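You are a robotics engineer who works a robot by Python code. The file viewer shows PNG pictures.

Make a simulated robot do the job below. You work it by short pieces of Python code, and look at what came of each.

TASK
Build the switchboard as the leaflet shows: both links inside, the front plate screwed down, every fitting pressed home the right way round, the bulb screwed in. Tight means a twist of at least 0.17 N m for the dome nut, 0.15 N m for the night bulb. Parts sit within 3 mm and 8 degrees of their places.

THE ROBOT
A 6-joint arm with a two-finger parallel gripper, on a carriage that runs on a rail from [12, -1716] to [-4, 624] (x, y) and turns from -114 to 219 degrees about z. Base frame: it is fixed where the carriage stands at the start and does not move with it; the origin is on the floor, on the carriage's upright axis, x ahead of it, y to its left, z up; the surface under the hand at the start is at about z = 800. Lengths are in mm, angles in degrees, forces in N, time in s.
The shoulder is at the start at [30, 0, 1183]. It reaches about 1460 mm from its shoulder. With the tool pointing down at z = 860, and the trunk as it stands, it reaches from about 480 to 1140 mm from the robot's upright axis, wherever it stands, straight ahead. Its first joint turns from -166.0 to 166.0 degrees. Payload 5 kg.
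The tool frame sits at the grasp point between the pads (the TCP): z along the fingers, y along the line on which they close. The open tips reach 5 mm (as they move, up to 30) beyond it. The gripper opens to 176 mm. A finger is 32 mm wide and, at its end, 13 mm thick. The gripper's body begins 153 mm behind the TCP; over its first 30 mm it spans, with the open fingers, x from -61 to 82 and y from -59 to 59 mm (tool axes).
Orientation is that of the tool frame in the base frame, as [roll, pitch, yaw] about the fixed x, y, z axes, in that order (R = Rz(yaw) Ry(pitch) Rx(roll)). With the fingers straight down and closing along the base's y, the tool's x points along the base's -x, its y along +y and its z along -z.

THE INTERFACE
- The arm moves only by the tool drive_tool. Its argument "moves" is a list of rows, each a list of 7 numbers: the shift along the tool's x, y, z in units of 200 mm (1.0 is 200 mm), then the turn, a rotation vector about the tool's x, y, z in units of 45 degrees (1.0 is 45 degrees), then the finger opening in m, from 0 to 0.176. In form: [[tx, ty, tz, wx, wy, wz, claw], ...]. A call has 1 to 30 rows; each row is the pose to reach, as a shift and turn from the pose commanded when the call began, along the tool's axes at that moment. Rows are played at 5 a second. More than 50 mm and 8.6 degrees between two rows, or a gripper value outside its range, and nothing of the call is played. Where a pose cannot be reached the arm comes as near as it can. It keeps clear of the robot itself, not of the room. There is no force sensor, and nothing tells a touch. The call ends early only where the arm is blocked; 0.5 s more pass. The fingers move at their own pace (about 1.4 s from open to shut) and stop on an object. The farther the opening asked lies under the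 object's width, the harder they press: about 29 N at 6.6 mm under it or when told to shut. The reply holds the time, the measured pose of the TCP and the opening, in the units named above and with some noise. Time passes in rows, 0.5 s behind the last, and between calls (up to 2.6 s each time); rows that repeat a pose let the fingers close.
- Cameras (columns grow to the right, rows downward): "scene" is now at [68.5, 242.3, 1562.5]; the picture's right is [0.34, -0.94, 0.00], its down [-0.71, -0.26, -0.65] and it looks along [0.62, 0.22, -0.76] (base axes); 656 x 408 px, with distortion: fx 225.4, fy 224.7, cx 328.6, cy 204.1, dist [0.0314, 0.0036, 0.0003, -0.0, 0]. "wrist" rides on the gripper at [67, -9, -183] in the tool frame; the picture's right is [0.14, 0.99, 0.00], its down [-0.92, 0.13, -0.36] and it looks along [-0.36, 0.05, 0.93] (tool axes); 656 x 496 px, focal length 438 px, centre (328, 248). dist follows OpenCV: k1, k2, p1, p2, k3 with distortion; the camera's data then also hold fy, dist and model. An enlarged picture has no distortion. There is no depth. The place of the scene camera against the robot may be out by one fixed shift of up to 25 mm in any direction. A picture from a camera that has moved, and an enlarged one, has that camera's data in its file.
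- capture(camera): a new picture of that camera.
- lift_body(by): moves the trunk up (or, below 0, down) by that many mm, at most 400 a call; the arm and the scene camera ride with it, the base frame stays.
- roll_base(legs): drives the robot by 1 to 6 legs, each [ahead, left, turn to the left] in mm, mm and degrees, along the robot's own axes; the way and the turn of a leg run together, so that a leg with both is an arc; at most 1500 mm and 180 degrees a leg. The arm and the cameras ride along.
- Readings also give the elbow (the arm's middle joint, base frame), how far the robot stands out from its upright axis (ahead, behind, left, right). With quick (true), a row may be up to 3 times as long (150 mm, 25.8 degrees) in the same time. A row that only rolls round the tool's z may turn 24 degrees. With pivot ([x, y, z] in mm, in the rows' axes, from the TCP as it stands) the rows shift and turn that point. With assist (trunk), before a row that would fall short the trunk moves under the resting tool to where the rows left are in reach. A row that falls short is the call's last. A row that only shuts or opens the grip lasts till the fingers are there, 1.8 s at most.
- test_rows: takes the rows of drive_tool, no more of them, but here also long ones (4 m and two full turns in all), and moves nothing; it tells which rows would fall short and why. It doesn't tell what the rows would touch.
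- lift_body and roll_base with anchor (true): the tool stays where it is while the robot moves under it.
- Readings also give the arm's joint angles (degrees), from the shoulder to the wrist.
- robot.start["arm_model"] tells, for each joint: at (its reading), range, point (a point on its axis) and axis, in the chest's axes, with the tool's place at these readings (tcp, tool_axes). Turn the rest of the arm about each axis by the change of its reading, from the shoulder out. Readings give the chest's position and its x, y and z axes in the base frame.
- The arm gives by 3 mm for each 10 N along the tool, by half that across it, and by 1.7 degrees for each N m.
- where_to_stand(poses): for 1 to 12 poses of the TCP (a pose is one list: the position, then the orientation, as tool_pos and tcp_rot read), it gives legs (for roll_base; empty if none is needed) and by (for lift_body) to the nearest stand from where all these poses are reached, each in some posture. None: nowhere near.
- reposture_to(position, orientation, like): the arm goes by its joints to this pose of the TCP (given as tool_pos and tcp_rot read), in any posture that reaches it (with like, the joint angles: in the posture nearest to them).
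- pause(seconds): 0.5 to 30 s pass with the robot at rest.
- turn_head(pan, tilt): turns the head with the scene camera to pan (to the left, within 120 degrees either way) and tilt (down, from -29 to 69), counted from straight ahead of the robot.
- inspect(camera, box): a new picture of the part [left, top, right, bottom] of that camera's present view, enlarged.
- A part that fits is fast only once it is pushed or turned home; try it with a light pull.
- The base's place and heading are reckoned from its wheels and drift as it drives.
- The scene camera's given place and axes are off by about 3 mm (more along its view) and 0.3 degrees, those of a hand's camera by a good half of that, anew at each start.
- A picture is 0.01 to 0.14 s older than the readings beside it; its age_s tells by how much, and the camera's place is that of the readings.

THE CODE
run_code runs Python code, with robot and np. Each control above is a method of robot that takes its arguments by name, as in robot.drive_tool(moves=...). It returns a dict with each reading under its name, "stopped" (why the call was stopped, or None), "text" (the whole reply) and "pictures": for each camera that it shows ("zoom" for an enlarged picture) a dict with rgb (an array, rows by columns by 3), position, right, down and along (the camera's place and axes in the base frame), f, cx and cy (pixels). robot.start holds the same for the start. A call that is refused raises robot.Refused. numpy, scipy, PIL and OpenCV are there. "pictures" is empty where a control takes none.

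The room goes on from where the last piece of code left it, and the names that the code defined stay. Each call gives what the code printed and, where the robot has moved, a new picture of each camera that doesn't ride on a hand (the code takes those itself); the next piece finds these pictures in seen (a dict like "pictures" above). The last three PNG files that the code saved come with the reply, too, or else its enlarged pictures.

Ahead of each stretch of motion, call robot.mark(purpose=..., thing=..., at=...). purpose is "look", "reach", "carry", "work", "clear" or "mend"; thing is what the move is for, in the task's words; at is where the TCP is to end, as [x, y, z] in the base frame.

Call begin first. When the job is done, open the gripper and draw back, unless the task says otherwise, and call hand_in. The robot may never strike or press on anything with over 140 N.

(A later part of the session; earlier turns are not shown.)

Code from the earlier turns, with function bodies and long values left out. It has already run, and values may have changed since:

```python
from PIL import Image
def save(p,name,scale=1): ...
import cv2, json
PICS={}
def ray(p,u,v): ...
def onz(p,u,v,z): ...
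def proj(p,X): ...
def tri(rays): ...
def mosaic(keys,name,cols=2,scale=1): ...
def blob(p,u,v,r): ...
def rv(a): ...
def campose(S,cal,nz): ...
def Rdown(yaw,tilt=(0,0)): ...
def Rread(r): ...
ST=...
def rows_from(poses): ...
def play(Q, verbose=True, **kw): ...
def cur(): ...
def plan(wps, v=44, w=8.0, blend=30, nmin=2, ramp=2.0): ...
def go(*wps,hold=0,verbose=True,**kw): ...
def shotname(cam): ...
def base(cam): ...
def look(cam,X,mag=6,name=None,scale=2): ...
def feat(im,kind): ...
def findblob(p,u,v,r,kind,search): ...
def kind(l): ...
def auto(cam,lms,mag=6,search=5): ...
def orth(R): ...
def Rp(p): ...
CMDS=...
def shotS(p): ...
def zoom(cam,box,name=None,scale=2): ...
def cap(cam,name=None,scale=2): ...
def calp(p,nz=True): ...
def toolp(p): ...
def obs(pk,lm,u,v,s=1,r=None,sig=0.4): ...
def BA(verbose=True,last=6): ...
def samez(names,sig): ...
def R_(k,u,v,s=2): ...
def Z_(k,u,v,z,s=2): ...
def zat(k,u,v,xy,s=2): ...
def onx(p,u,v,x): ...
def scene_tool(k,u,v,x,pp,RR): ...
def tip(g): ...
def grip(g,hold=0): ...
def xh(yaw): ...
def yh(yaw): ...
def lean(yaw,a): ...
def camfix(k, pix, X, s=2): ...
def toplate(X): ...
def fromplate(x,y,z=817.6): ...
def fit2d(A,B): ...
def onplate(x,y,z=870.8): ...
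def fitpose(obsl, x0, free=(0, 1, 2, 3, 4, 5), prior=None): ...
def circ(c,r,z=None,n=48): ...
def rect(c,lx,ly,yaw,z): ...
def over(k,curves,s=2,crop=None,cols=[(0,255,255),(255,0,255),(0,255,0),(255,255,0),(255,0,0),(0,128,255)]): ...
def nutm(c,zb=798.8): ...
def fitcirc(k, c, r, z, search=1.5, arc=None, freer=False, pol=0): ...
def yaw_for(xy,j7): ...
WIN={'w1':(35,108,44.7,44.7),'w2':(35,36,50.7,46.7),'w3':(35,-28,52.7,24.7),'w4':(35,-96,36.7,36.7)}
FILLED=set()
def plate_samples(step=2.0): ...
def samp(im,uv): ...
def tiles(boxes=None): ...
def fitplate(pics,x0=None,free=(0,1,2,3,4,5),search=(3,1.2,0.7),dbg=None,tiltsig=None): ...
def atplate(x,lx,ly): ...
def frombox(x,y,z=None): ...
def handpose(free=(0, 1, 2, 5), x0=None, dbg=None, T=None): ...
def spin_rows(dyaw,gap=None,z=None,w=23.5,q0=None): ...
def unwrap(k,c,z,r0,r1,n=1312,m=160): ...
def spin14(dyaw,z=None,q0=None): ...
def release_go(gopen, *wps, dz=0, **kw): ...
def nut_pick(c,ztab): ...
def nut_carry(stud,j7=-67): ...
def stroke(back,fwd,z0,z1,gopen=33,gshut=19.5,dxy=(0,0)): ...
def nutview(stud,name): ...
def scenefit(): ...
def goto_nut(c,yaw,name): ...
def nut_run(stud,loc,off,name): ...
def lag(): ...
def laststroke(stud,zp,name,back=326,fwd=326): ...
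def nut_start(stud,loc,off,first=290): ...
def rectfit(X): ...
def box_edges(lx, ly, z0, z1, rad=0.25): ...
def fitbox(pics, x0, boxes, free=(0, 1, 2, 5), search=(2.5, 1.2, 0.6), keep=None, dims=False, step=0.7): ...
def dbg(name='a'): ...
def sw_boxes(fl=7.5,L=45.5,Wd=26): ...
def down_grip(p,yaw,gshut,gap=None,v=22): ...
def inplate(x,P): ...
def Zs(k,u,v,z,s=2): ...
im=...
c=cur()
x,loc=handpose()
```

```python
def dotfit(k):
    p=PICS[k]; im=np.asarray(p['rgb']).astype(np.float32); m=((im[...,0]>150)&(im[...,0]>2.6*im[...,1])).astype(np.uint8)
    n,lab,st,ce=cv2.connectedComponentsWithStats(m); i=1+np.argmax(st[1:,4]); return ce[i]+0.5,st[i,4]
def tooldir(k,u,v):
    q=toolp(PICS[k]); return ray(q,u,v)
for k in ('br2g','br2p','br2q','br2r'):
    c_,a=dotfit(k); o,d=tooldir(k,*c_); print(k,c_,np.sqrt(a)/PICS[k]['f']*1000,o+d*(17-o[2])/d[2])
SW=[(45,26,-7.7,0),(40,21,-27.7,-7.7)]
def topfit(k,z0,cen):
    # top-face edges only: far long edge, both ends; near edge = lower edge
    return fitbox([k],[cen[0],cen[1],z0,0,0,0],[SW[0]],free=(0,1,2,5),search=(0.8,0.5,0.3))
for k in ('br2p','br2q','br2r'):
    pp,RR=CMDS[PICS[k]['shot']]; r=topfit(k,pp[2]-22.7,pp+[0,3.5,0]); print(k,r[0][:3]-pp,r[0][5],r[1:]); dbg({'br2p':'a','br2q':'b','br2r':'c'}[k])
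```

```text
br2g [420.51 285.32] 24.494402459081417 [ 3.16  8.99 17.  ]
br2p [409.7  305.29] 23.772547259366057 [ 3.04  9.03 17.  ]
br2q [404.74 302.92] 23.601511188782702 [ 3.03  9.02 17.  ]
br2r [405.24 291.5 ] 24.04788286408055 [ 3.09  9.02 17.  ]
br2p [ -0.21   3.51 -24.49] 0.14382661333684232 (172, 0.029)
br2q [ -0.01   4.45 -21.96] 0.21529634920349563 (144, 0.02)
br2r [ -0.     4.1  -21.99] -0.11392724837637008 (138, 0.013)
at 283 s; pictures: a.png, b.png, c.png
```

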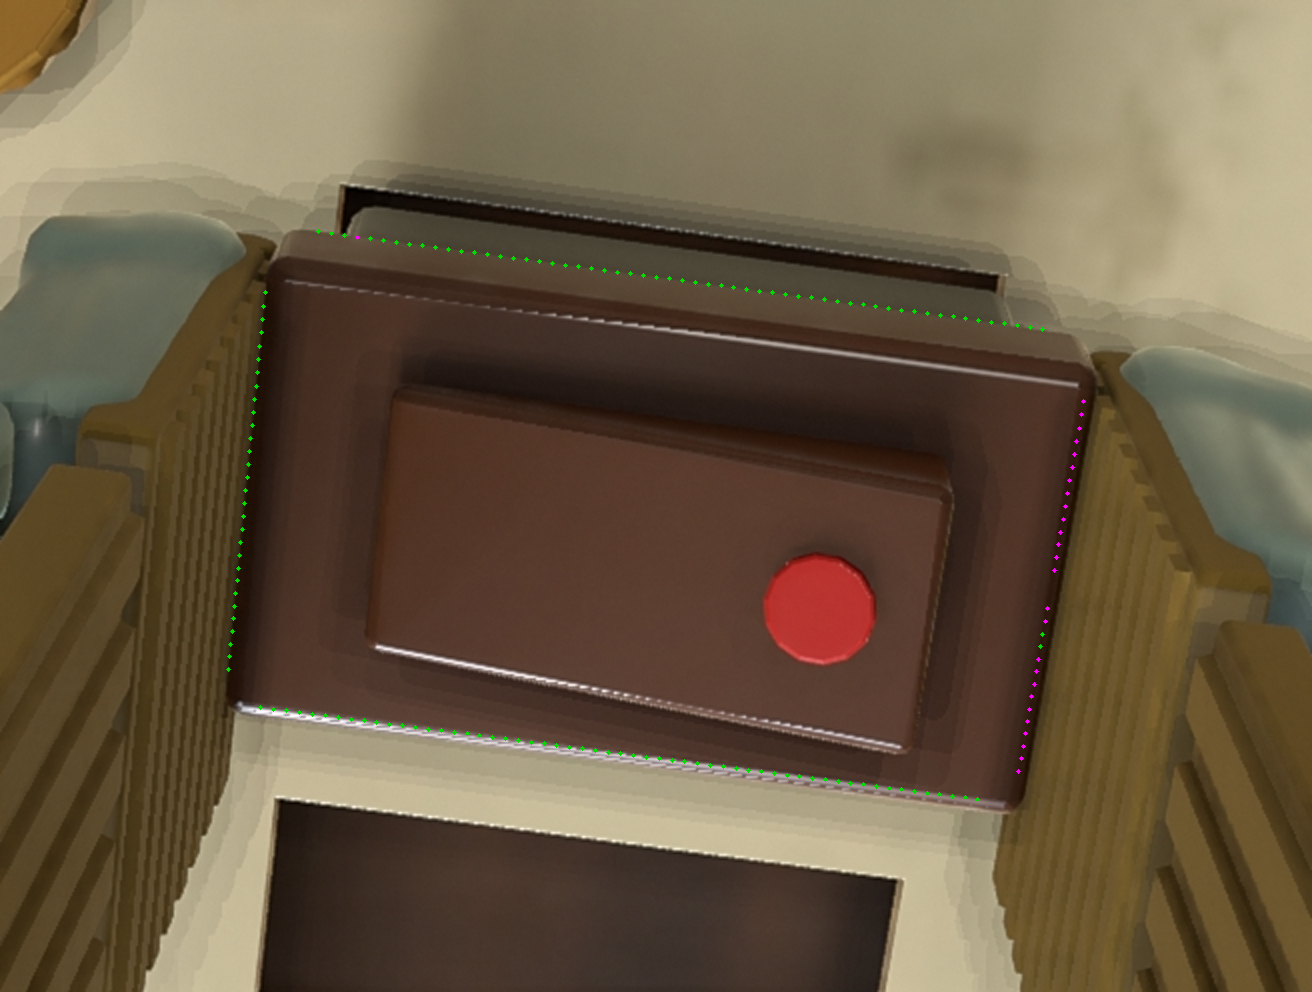

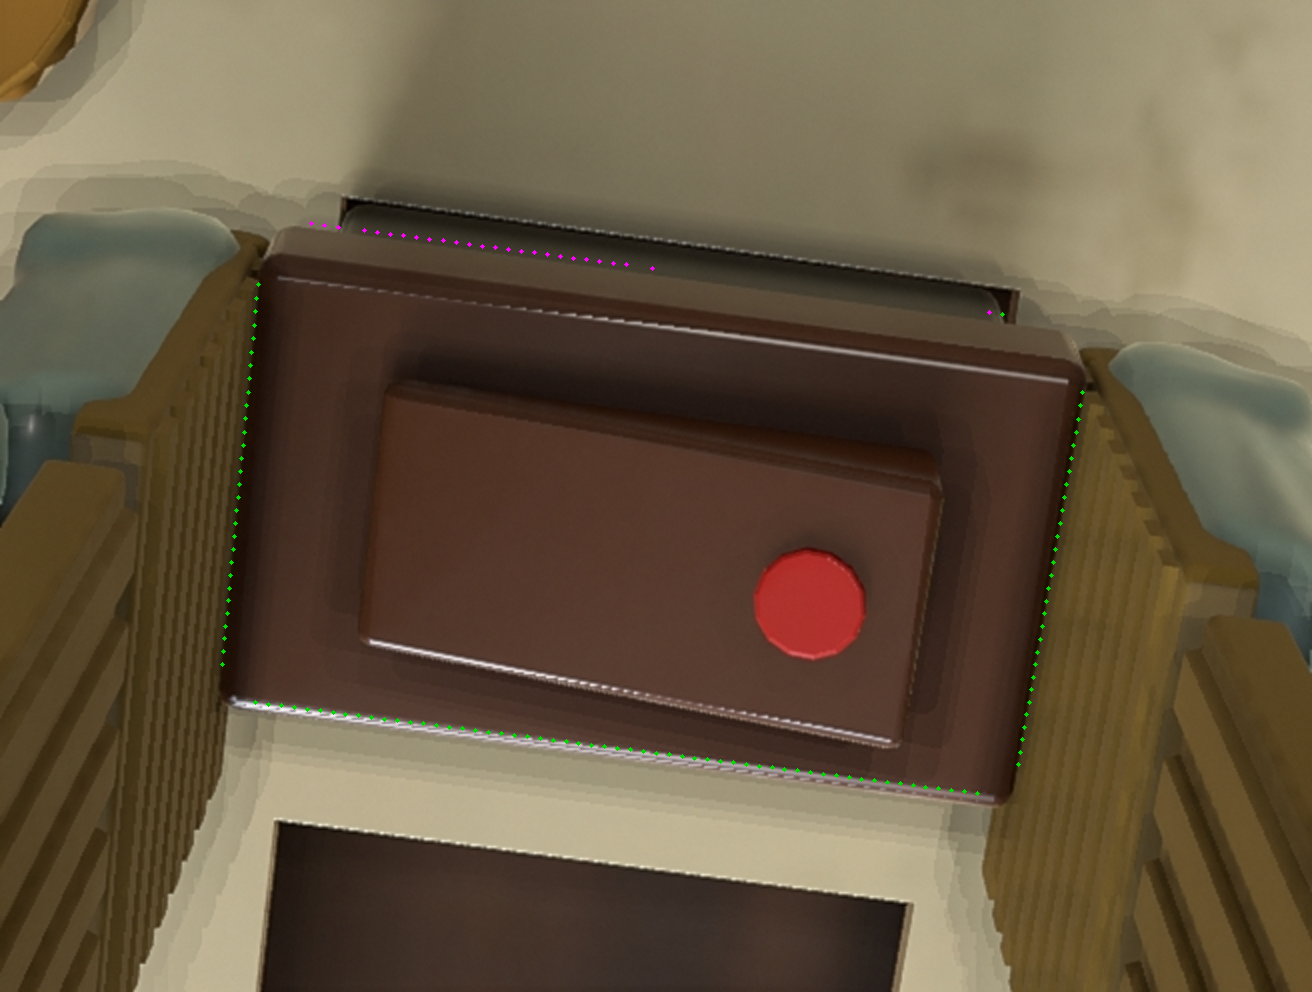

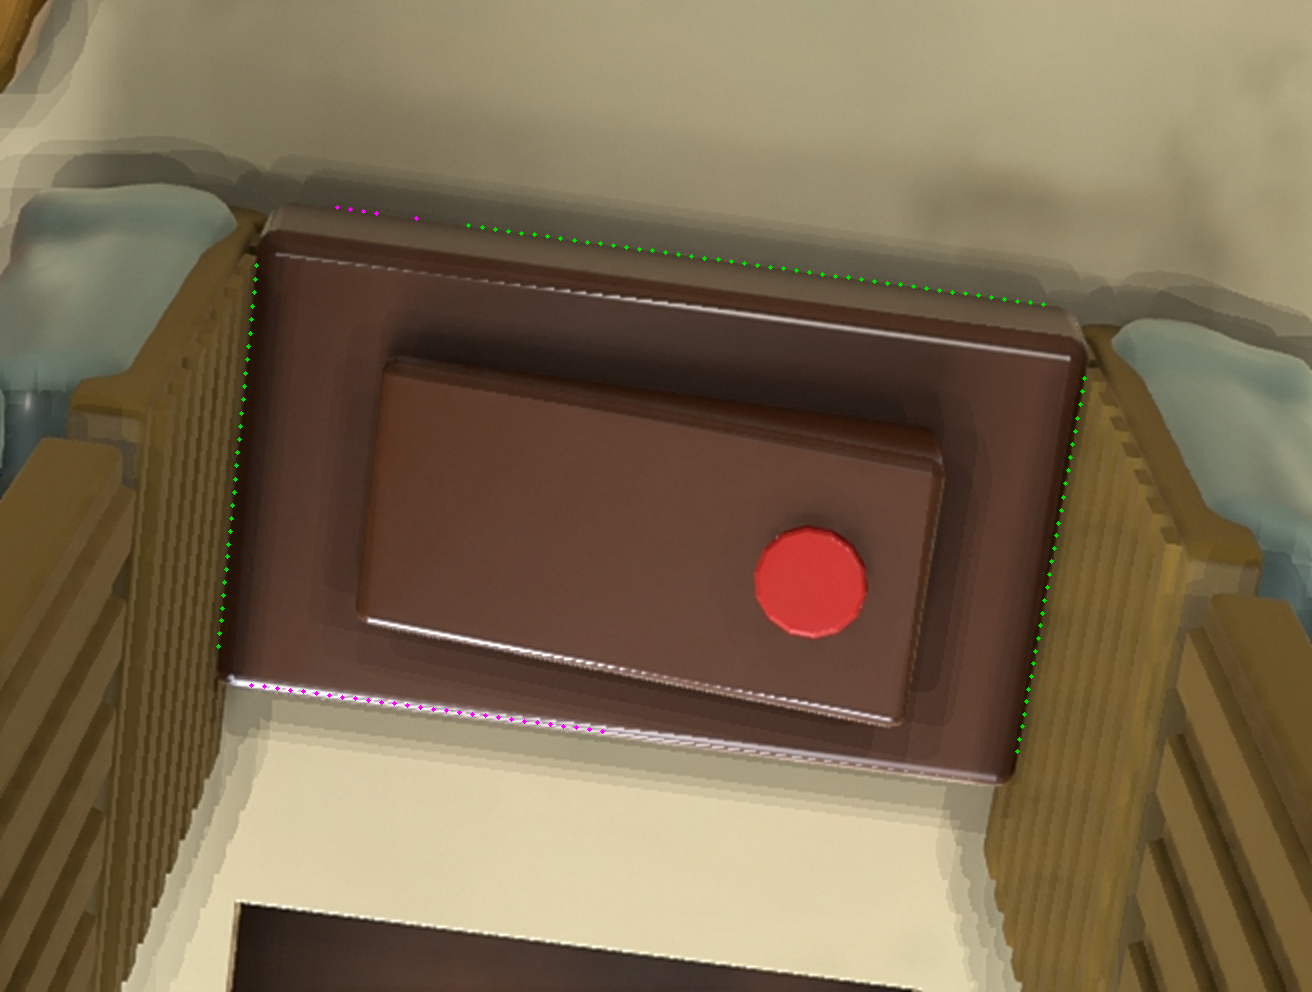

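```python
c=cur()
play([[c[0],c[1],z,90.0,41] for z in (876,879.0)])
x,loc=handpose()
look('wrist',frombox(-50,120,848),4.5,'br2s'); 
for k in ('br2r','br2s'):
    c_,a=dotfit(k); o,d=tooldir(k,*c_); print(k,o+d*(17-o[2])/d[2])
```

```text
t 283.7 cmd [641.69 546.03 879.    90.    41.  ] err [ 1.41 -0.33 -1.2 ] rot [-0.   0.2  0.2] gap 45.0 j7 103.3 
plate as seen [691.28 429.6  848.1    0.     0.    -0.08] 313 0.054 | TCP on plate [-49.76 116.35  30.9 ]
br2r [ 3.09  9.02 17.  ]
br2s [ 3.04  9.04 17.  ]
at 284 s; pictures: scene, br2s.png
```

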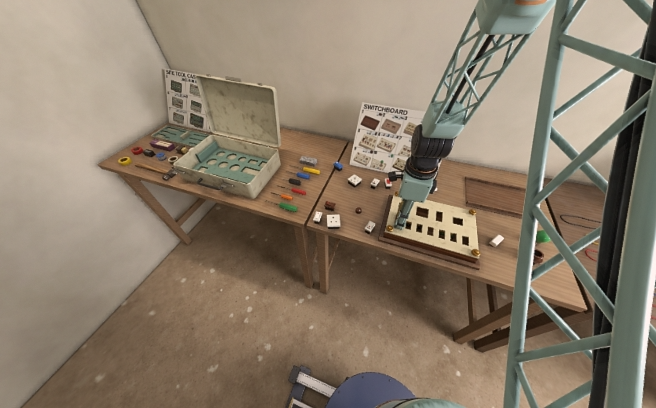

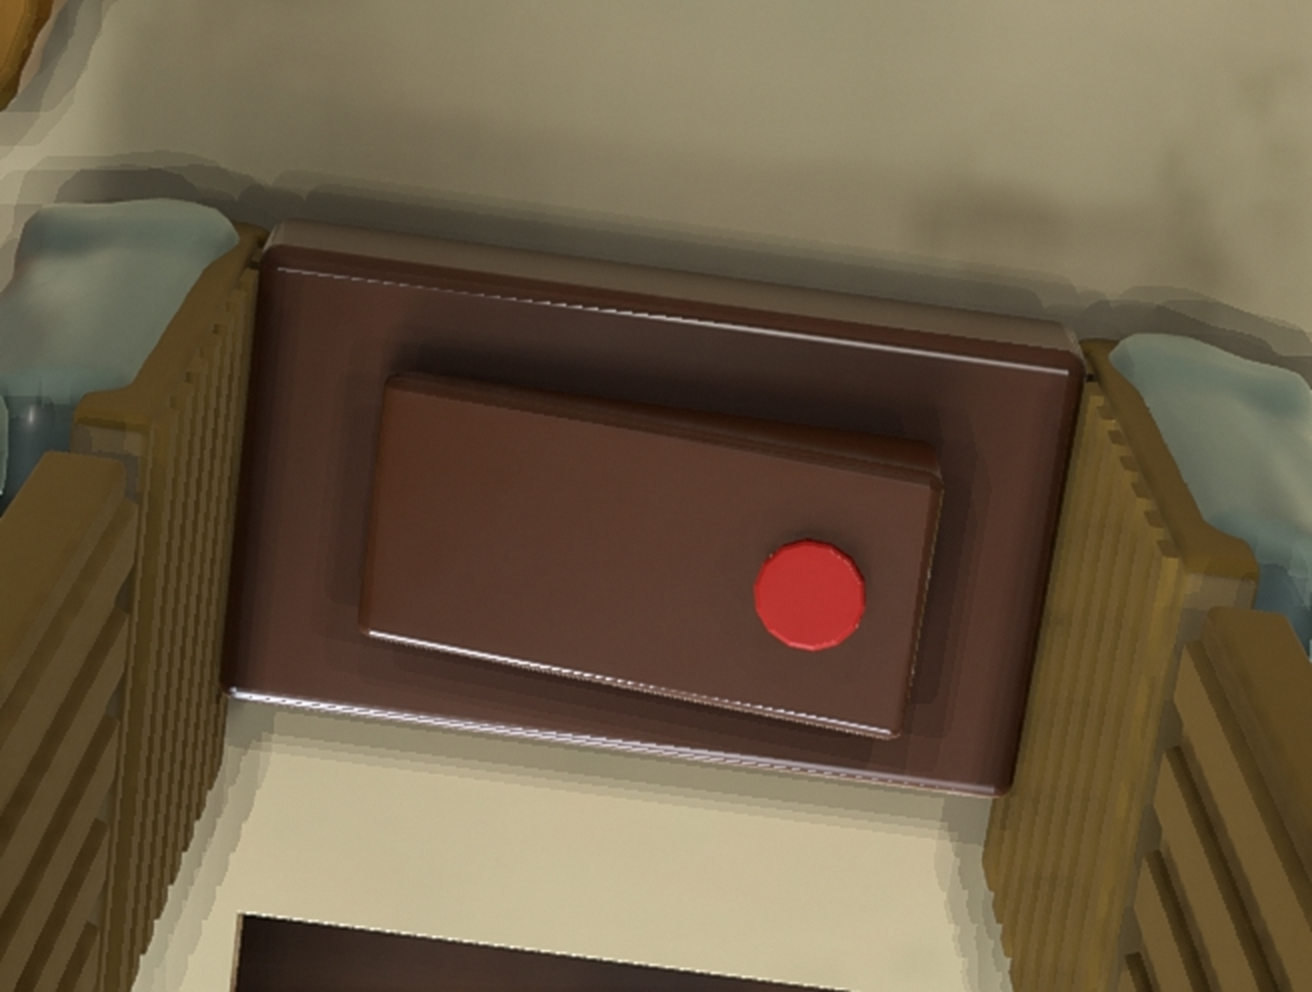

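```python
c=cur()
play([[c[0],c[1],880.2,90.0,41]])
x,loc=handpose()
look('wrist',frombox(-50,120,848),4.5,'br2s'); 
c_,a=dotfit('br2s'); o,d=tooldir('br2s',*c_); print(o+d*(17-o[2])/d[2]); print(scenefit())
```

```text
t 284.0 cmd [641.69 546.03 880.2   90.    41.  ] err [ 1.41 -0.33 -2.3 ] rot [-0.   0.2  0.2] gap 45.0 j7 103.3 
plate as seen [691.28 429.6  849.3    0.     0.    -0.09] 312 0.054 | TCP on plate [-49.78 116.35  30.9 ]
[ 3.06  9.04 17.  ]
(array([692.24, 428.95, 846.52,   0.  ,   0.  ,   0.09]), 486, 0.029)
at 284 s; pictures: scene, br2s.png
```

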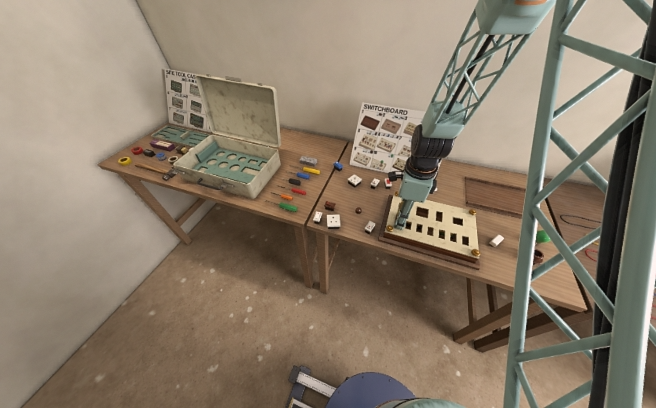

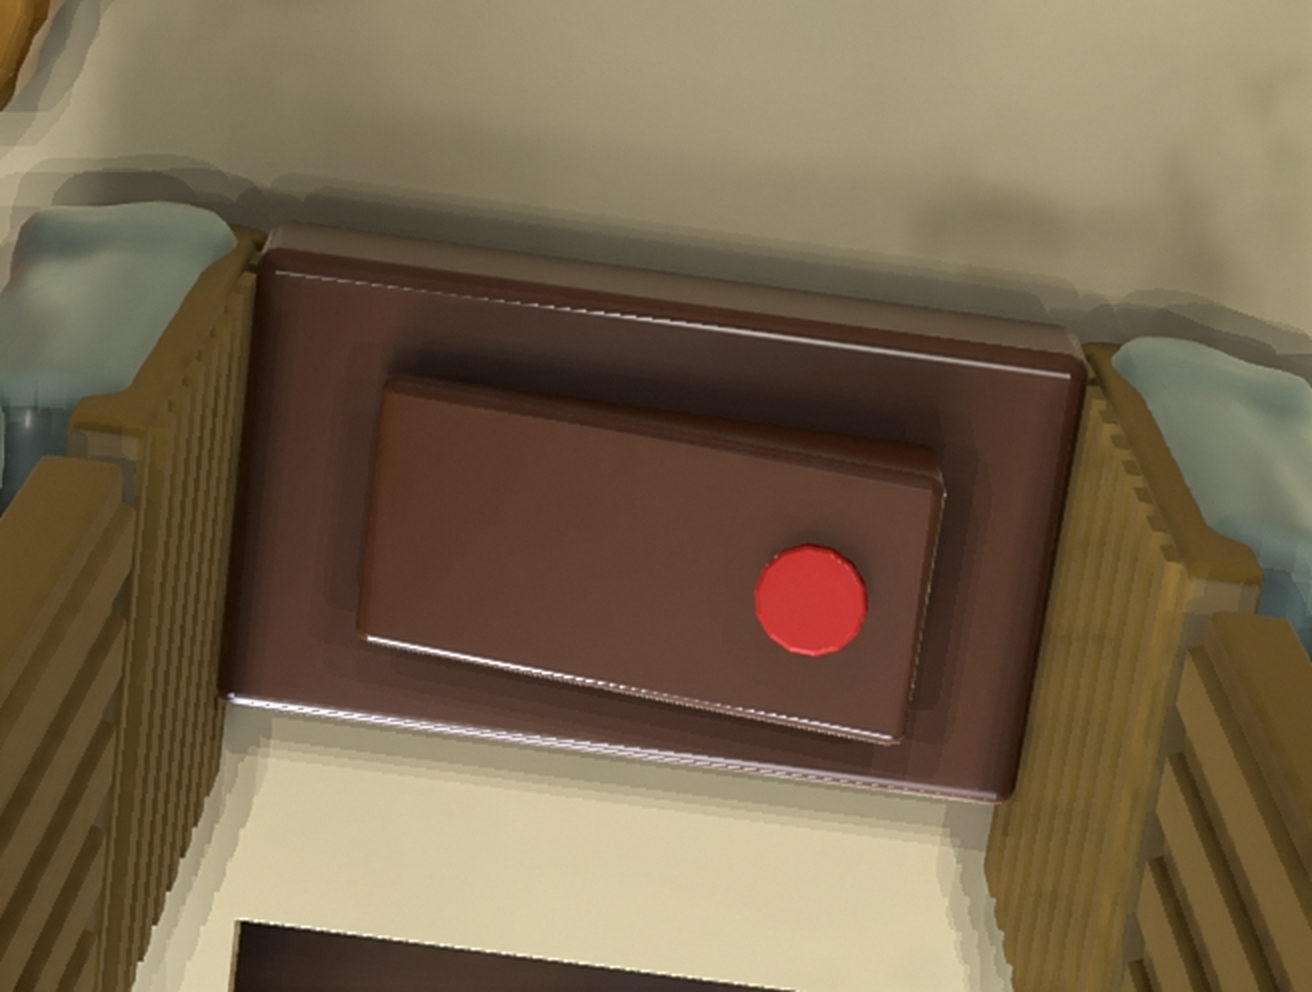

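```python
def let_go(thing,gopen,z,dz=-2.4,dxy=(0,0),dyaw=0):
    c=cur(); P=[c[0]+dxy[0],c[1]+dxy[1],z]
    robot.mark(purpose='clear',thing=thing,at=[float(a) for a in P])
    q=c.copy(); q[4]=gopen; q[2]+=dz; old=dict(ST); ST['gap']=gopen; ST['p']=q[:3].copy()
    Q=plan([[c[0],c[1],z-6,c[3],gopen],[*P,c[3]+dyaw,gopen]],v=26,blend=6); ST.update(old)
    q1=c.copy(); q1[2]+=dz
    return play(np.vstack([q1,q,Q]) if dz else np.vstack([q,Q]))
def reach_grip(thing,P,yaw,gopen,gshut,zt=903,via=(),zv=None):
    robot.mark(purpose='reach',thing=thing,at=[float(a) for a in P])
    Q=plan([*via,[P[0],P[1],zt,yaw,gopen],[*P,yaw,gopen]],blend=24,v=40,ramp=3); q=Q[-1].copy(); q[4]=gshut
    return play(np.vstack([Q,Q[-1],q]))
let_go('brown switch',54,900)
# refit of the white switch from the scene picture
look('scene',[603.3,647.7,820],6,'Sw3')
SW=[(45,26,-7.7,0),(40,21,-27.7,-7.7)]
print(fitbox(['Sw3'],[603.3,647.7,826.6,0,0,166.5],SW,free=(0,1,5))); dbg('a'); print(scenefit())
look('wrist',frombox(-50,120,850),4,'b');
```

```text
t 285.7 cmd [641.69 546.03 900.    90.    54.  ] err [-1.09  0.97  0.6 ] rot [-0.   0.2  0.2] gap 54.1 j7 103.5 
(array([603.47, 647.49, 826.6 ,   0.  ,   0.  , 166.33]), 140, 0.066)
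(array([692.31, 429.01, 846.7 ,   0.  ,   0.  ,   0.1 ]), 495, 0.028)
at 286 s; pictures: scene, Sw3.png, a.png, b.png
```

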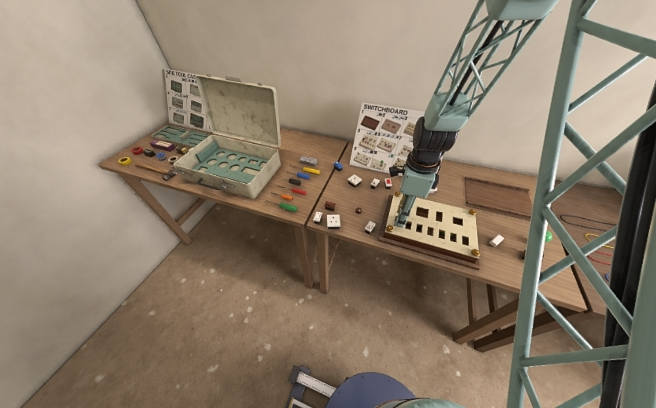

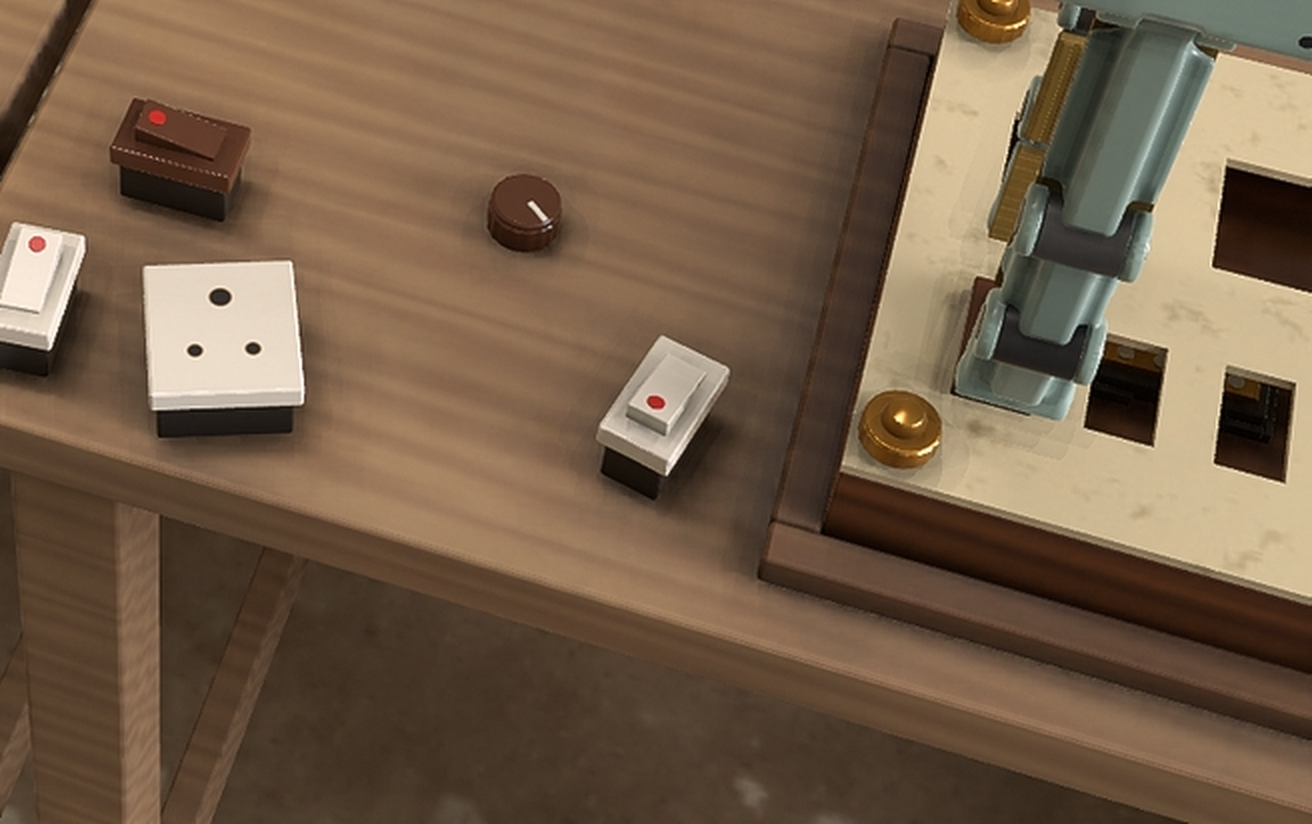

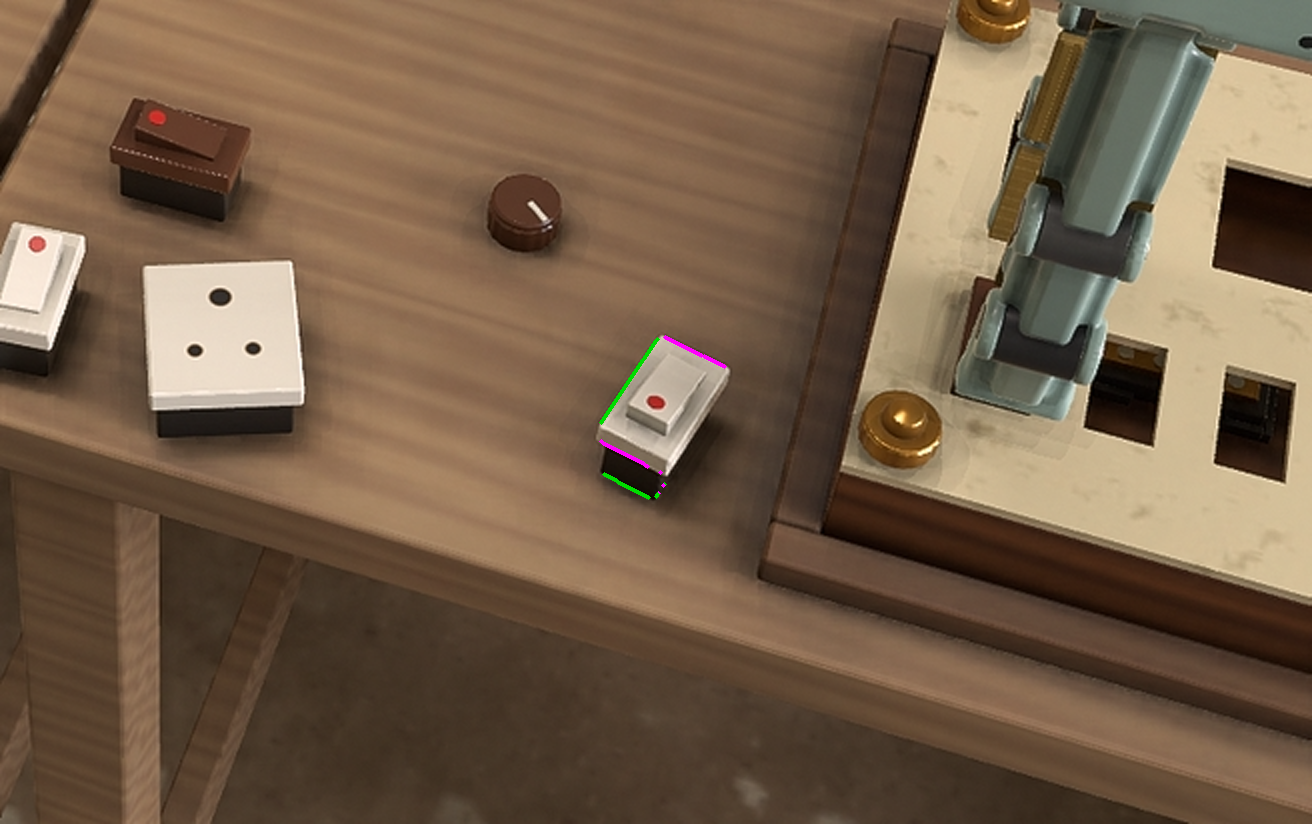

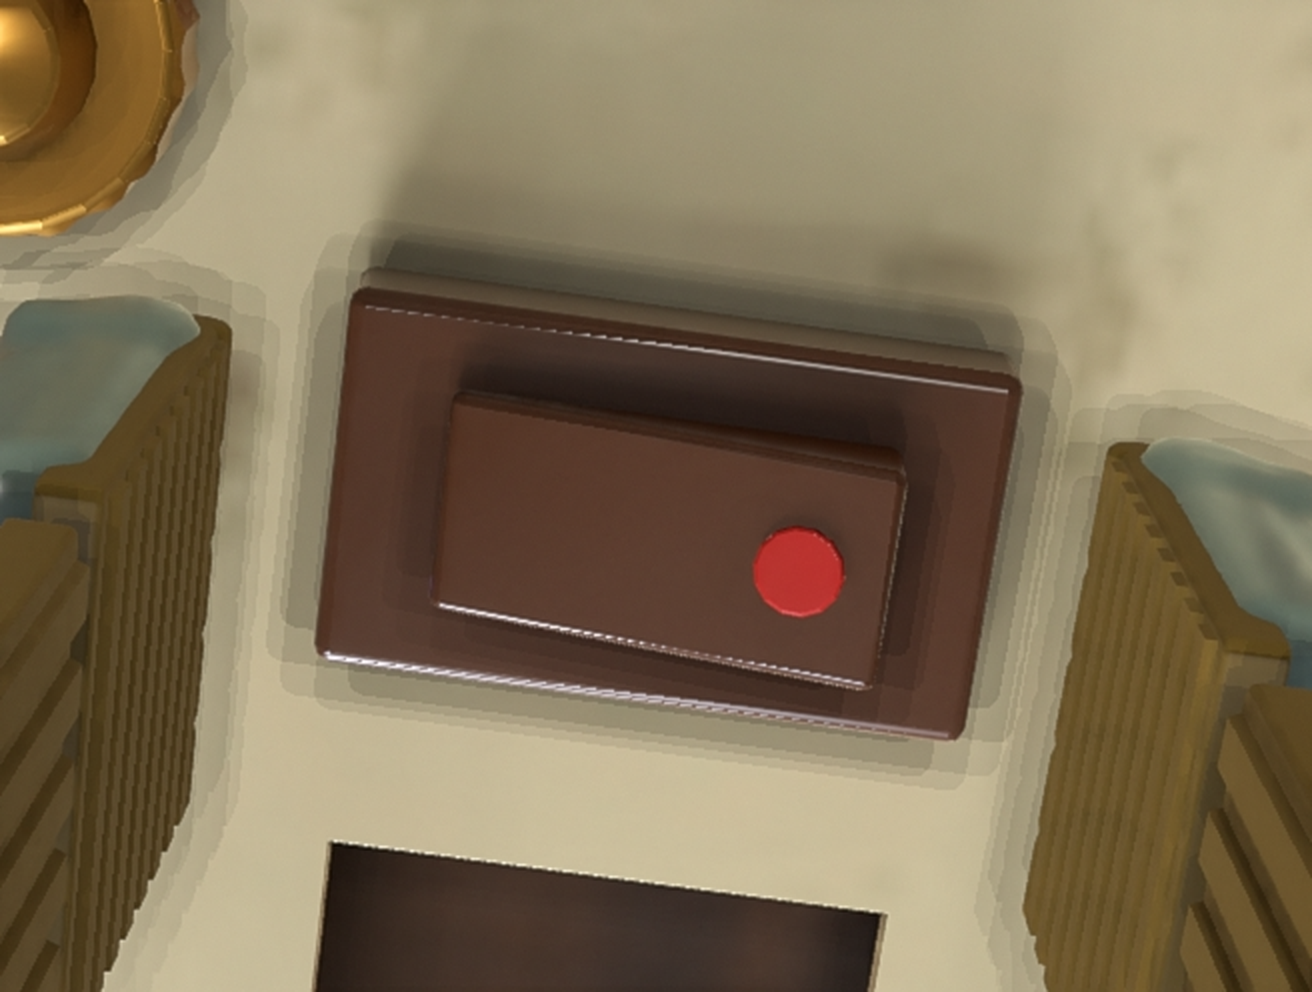

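```python
reach_grip('white switch',[603.2,647.6,849.6],76.6,57,41,zt=902)
look('wrist',[603.2,647.6,822],4.5,'w3g');
```

```text
t 288.1 cmd [603.2 647.6 849.6  76.6  41. ] err [0.4 0.6 1.8] rot [-0.1   0.02  0.1 ] gap 45.0 j7 127.1
at 288 s; pictures: scene, w3g.png
```

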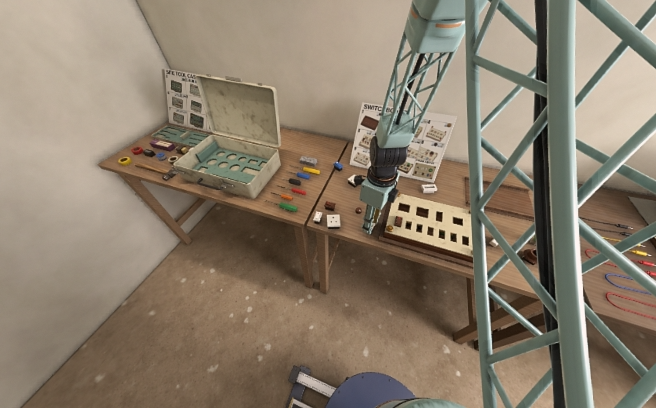

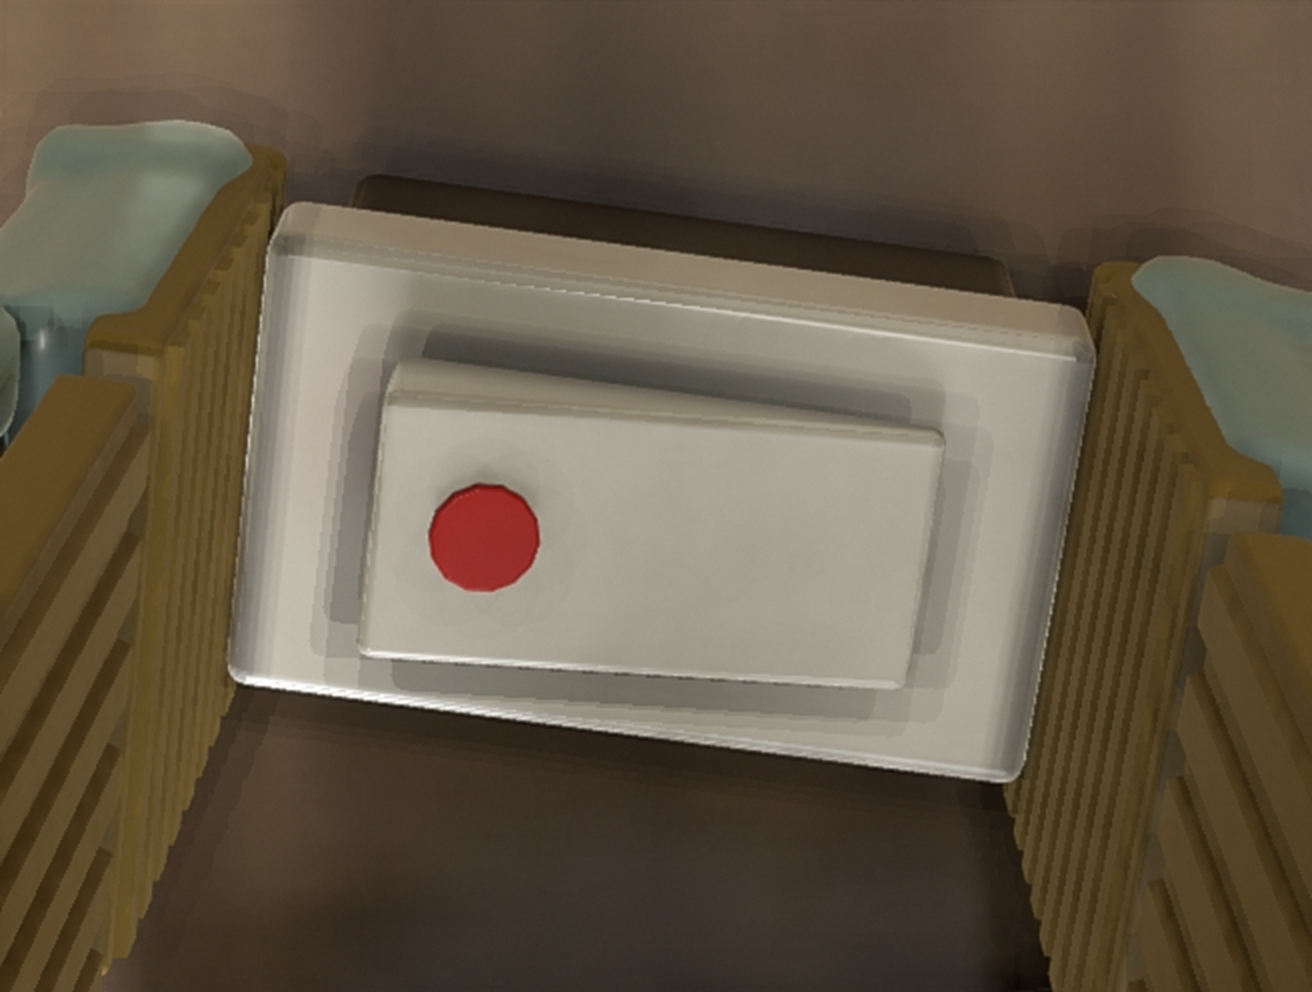

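```python
def dot_tool(k,z=17):
    c_,a=dotfit(k); o,d=tooldir(k,*c_); return o+d*(z-o[2])/d[2]
def dotfit(k):
    p=PICS[k]; im=np.asarray(p['rgb']).astype(np.float32); m=((im[...,0]>90)&(im[...,0]>2.6*im[...,1])).astype(np.uint8)
    n,lab,st,ce=cv2.connectedComponentsWithStats(m); d=np.linalg.norm(ce[1:]-[328,270],axis=1); sc=st[1:,4]*(d<170); i=1+np.argmax(sc); return ce[i]+0.5,st[i,4]
dt=dot_tool('w3g'); print(dt)
def carry_sw(thing,win,yawp,offx,zt=921,zh=900.8,via=(),lift=(0,0),dyaw0=5,offy=0):
    wx,wy=WIN[win][:2]; T=frombox(wx,wy,zh)-offx*xh(yawp)-offy*yh(yawp); c=cur(); sg=np.sign(yawp-c[3]); d=min(dyaw0,abs(yawp-c[3])/4)
    robot.mark(purpose='carry',thing=thing,at=[float(T[0]),float(T[1]),float(zh-23)])
    go([c[0]+lift[0],c[1]+lift[1],zt,c[3]+sg*d*2],*via,[T[0],T[1],zt,yawp-sg*d],[*T,yawp],blend=16,w=8.3)
    FILLED.add(win)
BOX=np.array([691.9,429.3,846.4])
carry_sw('white switch','s2',270.0,dt[0]+0.55)
x,loc=handpose()
look('wrist',ST['p']+[0,0,-32],4.5,'w3p'); print(dot_tool('w3p'))
```

```text
[-0.39 -8.99 17.  ]
t 293.6 cmd [641.79 509.39 900.8  270.    41.  ] err [ 1.11 -0.09  0.5 ] rot [-0.2  0.  -0.4] gap 45.0 j7 -78.3 
plate as seen [692.27 430.52 846.56   0.     0.     0.26] 300 0.049 | TCP on plate [-50.12  79.09  54.24]
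[-0.43 -9.   17.  ]
at 294 s; pictures: scene, w3p.png
```

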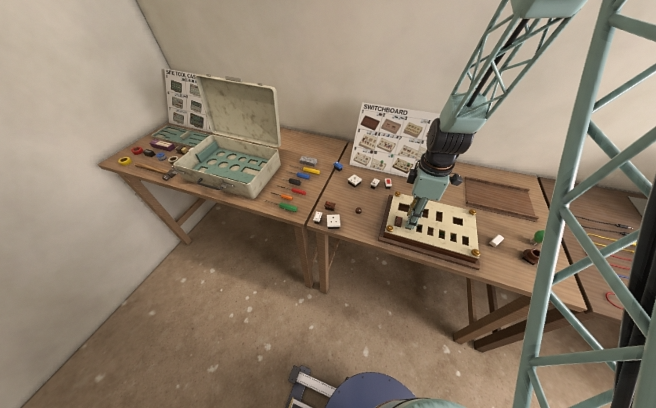

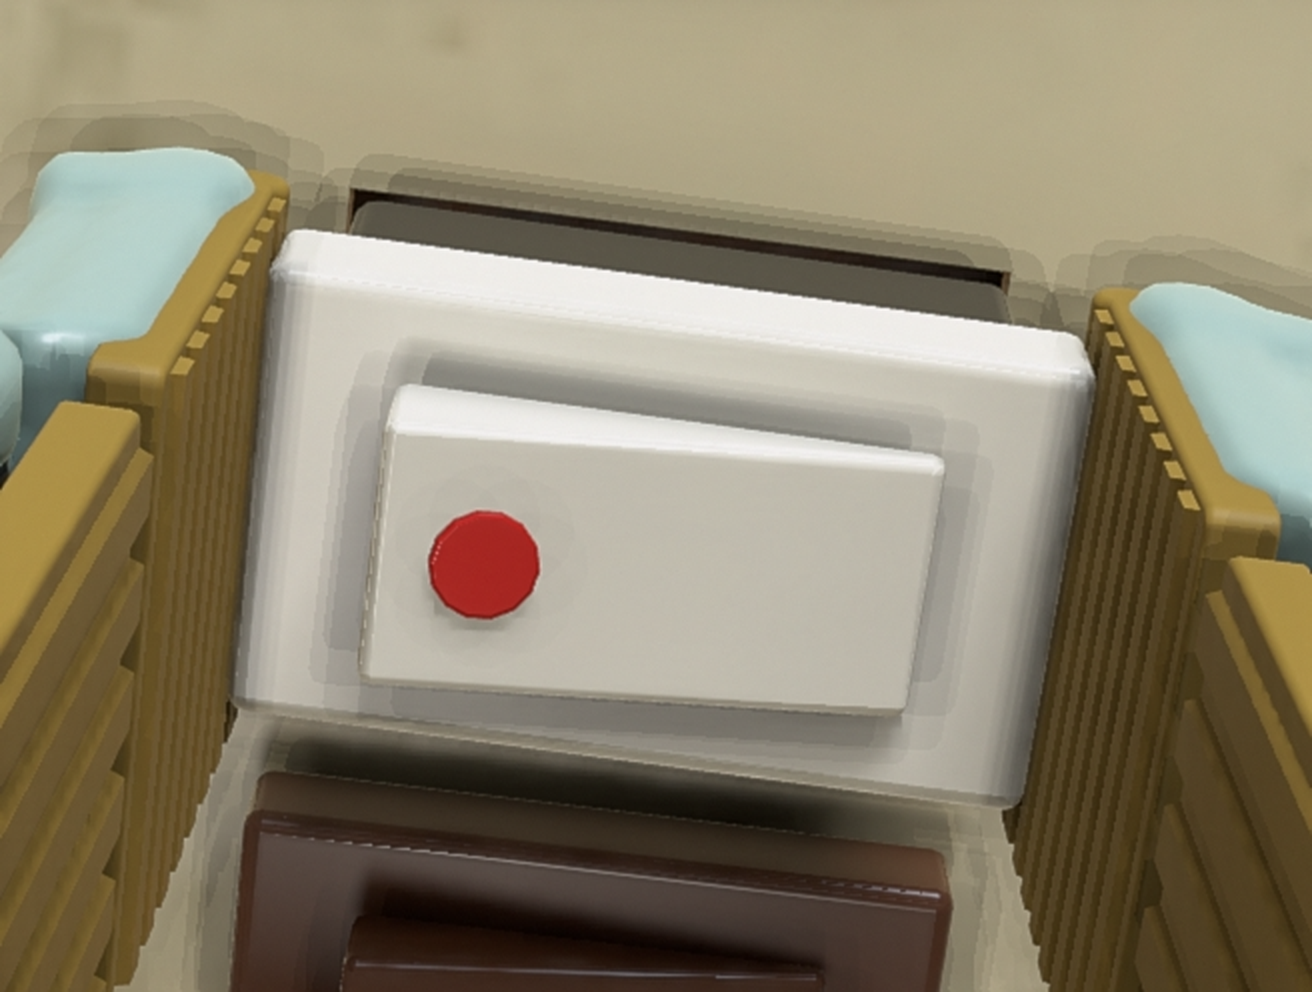

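```python
zb=ST['p'][2]-50.7
for uv in ((353,189),(1008,272)): print('win',inplate(x,Zs('w3p',*uv,x[2])))
for uv in ((372,201),(990,282)): print('body edge',inplate(x,Zs('w3p',*uv,zb)))
for uv in ((348,234),(1011,322)): print('body ends',inplate(x,Zs('w3p',*uv,zb+6)))
for uv in ((271,268),(1094,375),(1022,807),(231,705)): print('flange top',inplate(x,Zs('w3p',*uv,zb+27.3)))
```

```text
win [-29.8   68.94   0.  ]
win [-70.23  68.79   0.  ]
body edge [-31.23  68.68   3.54]
body edge [-68.87  68.71   3.54]
body ends [-30.38  69.4    9.54]
body ends [-69.87  69.51   9.54]
flange top [-27.85  66.51  30.84]
flange top [-72.44  66.54  30.84]
flange top [-72.59  91.82  30.84]
flange top [-27.91  91.61  30.84]
at 294 s; pictures: none, as the robot has not moved
```

```python
def enter(dx,dy,dyaw,zs=(899.4,897.5,895.3,893.2)):
    c=cur(); play([[c[0]+dx,c[1]+dy,z,c[3]+dyaw,c[4]] for z in zs]); return handpose()
def press_pull(thing,zseat=877.2,dx=0,dy=0,dyaw=0,push=4.8,pull=2.6):
    c=cur(); c[0]+=dx;c[1]+=dy;c[3]+=dyaw
    robot.mark(purpose='work',thing=thing,at=[float(c[0]),float(c[1]),float(zseat)])
    d=c[2]-zseat; zs=[zseat+d*f for f in (0.8,0.5,0.22,0)]+[zseat-push*0.55,zseat-push]
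    play([[c[0],c[1],z,c[3],c[4]] for z in zs]); x1,l1=handpose()
    play([[c[0],c[1],z,c[3],c[4]] for z in (zseat-1,zseat+pull)]); x2,l2=handpose()
    print('rise on pull',round(l2[2]-l1[2],2),'push mm',round(BOX[2]-x1[2],2),'pull mm',round(x2[2]-BOX[2],2)); return x2,l2
x,loc=enter(0.1,0.85,0.25)
look('wrist',ST['p']+[0,0,-32],4.5,'w3q'); print(dot_tool('w3q'))
```

```text
t 294.7 cmd [641.89 510.24 893.2  270.25  41.  ] err [ 0.91 -0.04  1.  ] rot [-0.4   0.1  -0.05] gap 45.0 j7 -78.5 
plate as seen [691.62 429.93 846.52   0.     0.     0.17] 288 0.06 | TCP on plate [-49.5   80.45  46.68]
[-0.43 -9.   17.  ]
at 295 s; pictures: scene, w3q.png
```

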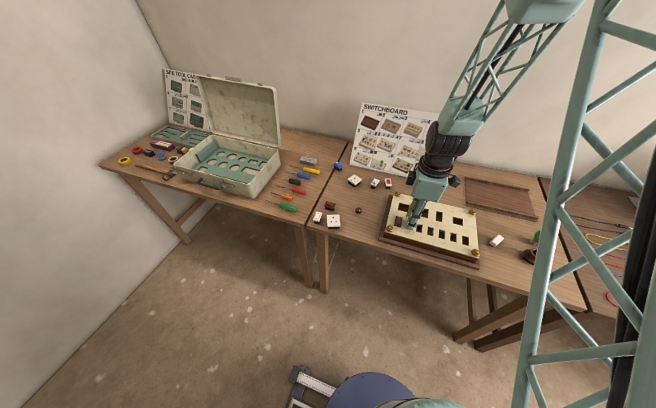

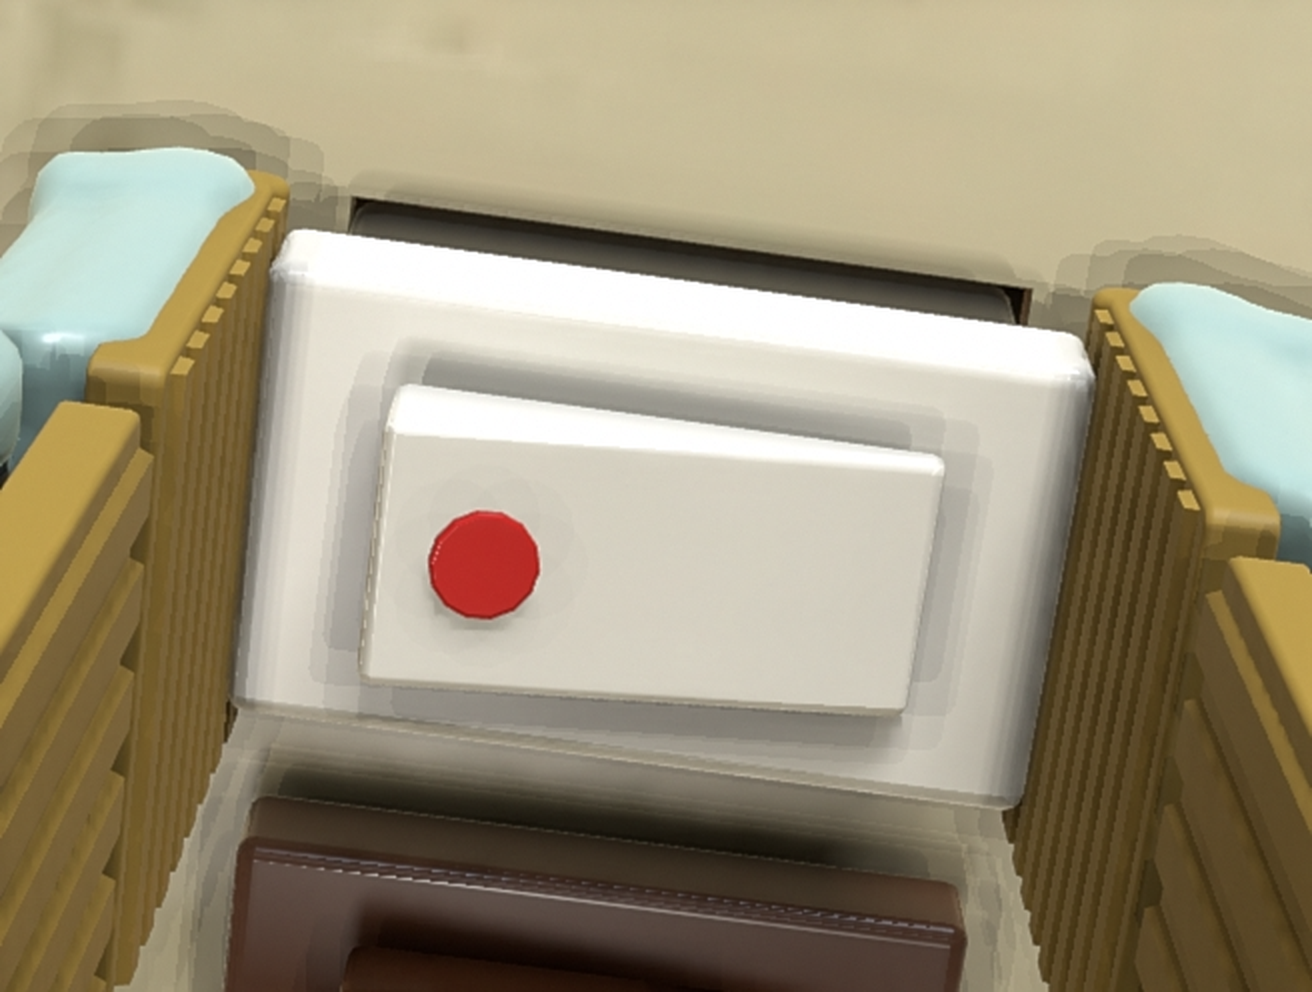

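```python
x,loc=press_pull('white switch',dx=-0.4,dy=-0.3)
look('wrist',ST['p']+[0,0,-32],4.5,'w3r'); print(dot_tool('w3r'))
```

```text
t 296.0 cmd [641.49 509.94 872.4  270.25  41.  ] err [-0.29 -0.54  5.1 ] rot [-0.1  -0.1  -0.15] gap 45.0 j7 -79.0 
plate as seen [691.88 429.92 841.05   0.     0.     0.19] 281 0.043 | TCP on plate [-50.12  80.18  31.35]
t 296.6 cmd [641.49 509.94 879.8  270.25  41.  ] err [-0.29 -0.44 -2.2 ] rot [-0.2  -0.1  -0.15] gap 45.0 j7 -78.5 
plate as seen [691.95 429.99 848.4    0.     0.     0.23] 279 0.044 | TCP on plate [-50.13  80.16  31.4 ]
rise on pull 0.05 push mm 5.35 pull mm 2.0
[-0.43 -9.   17.  ]
at 297 s; pictures: scene, w3r.png
```

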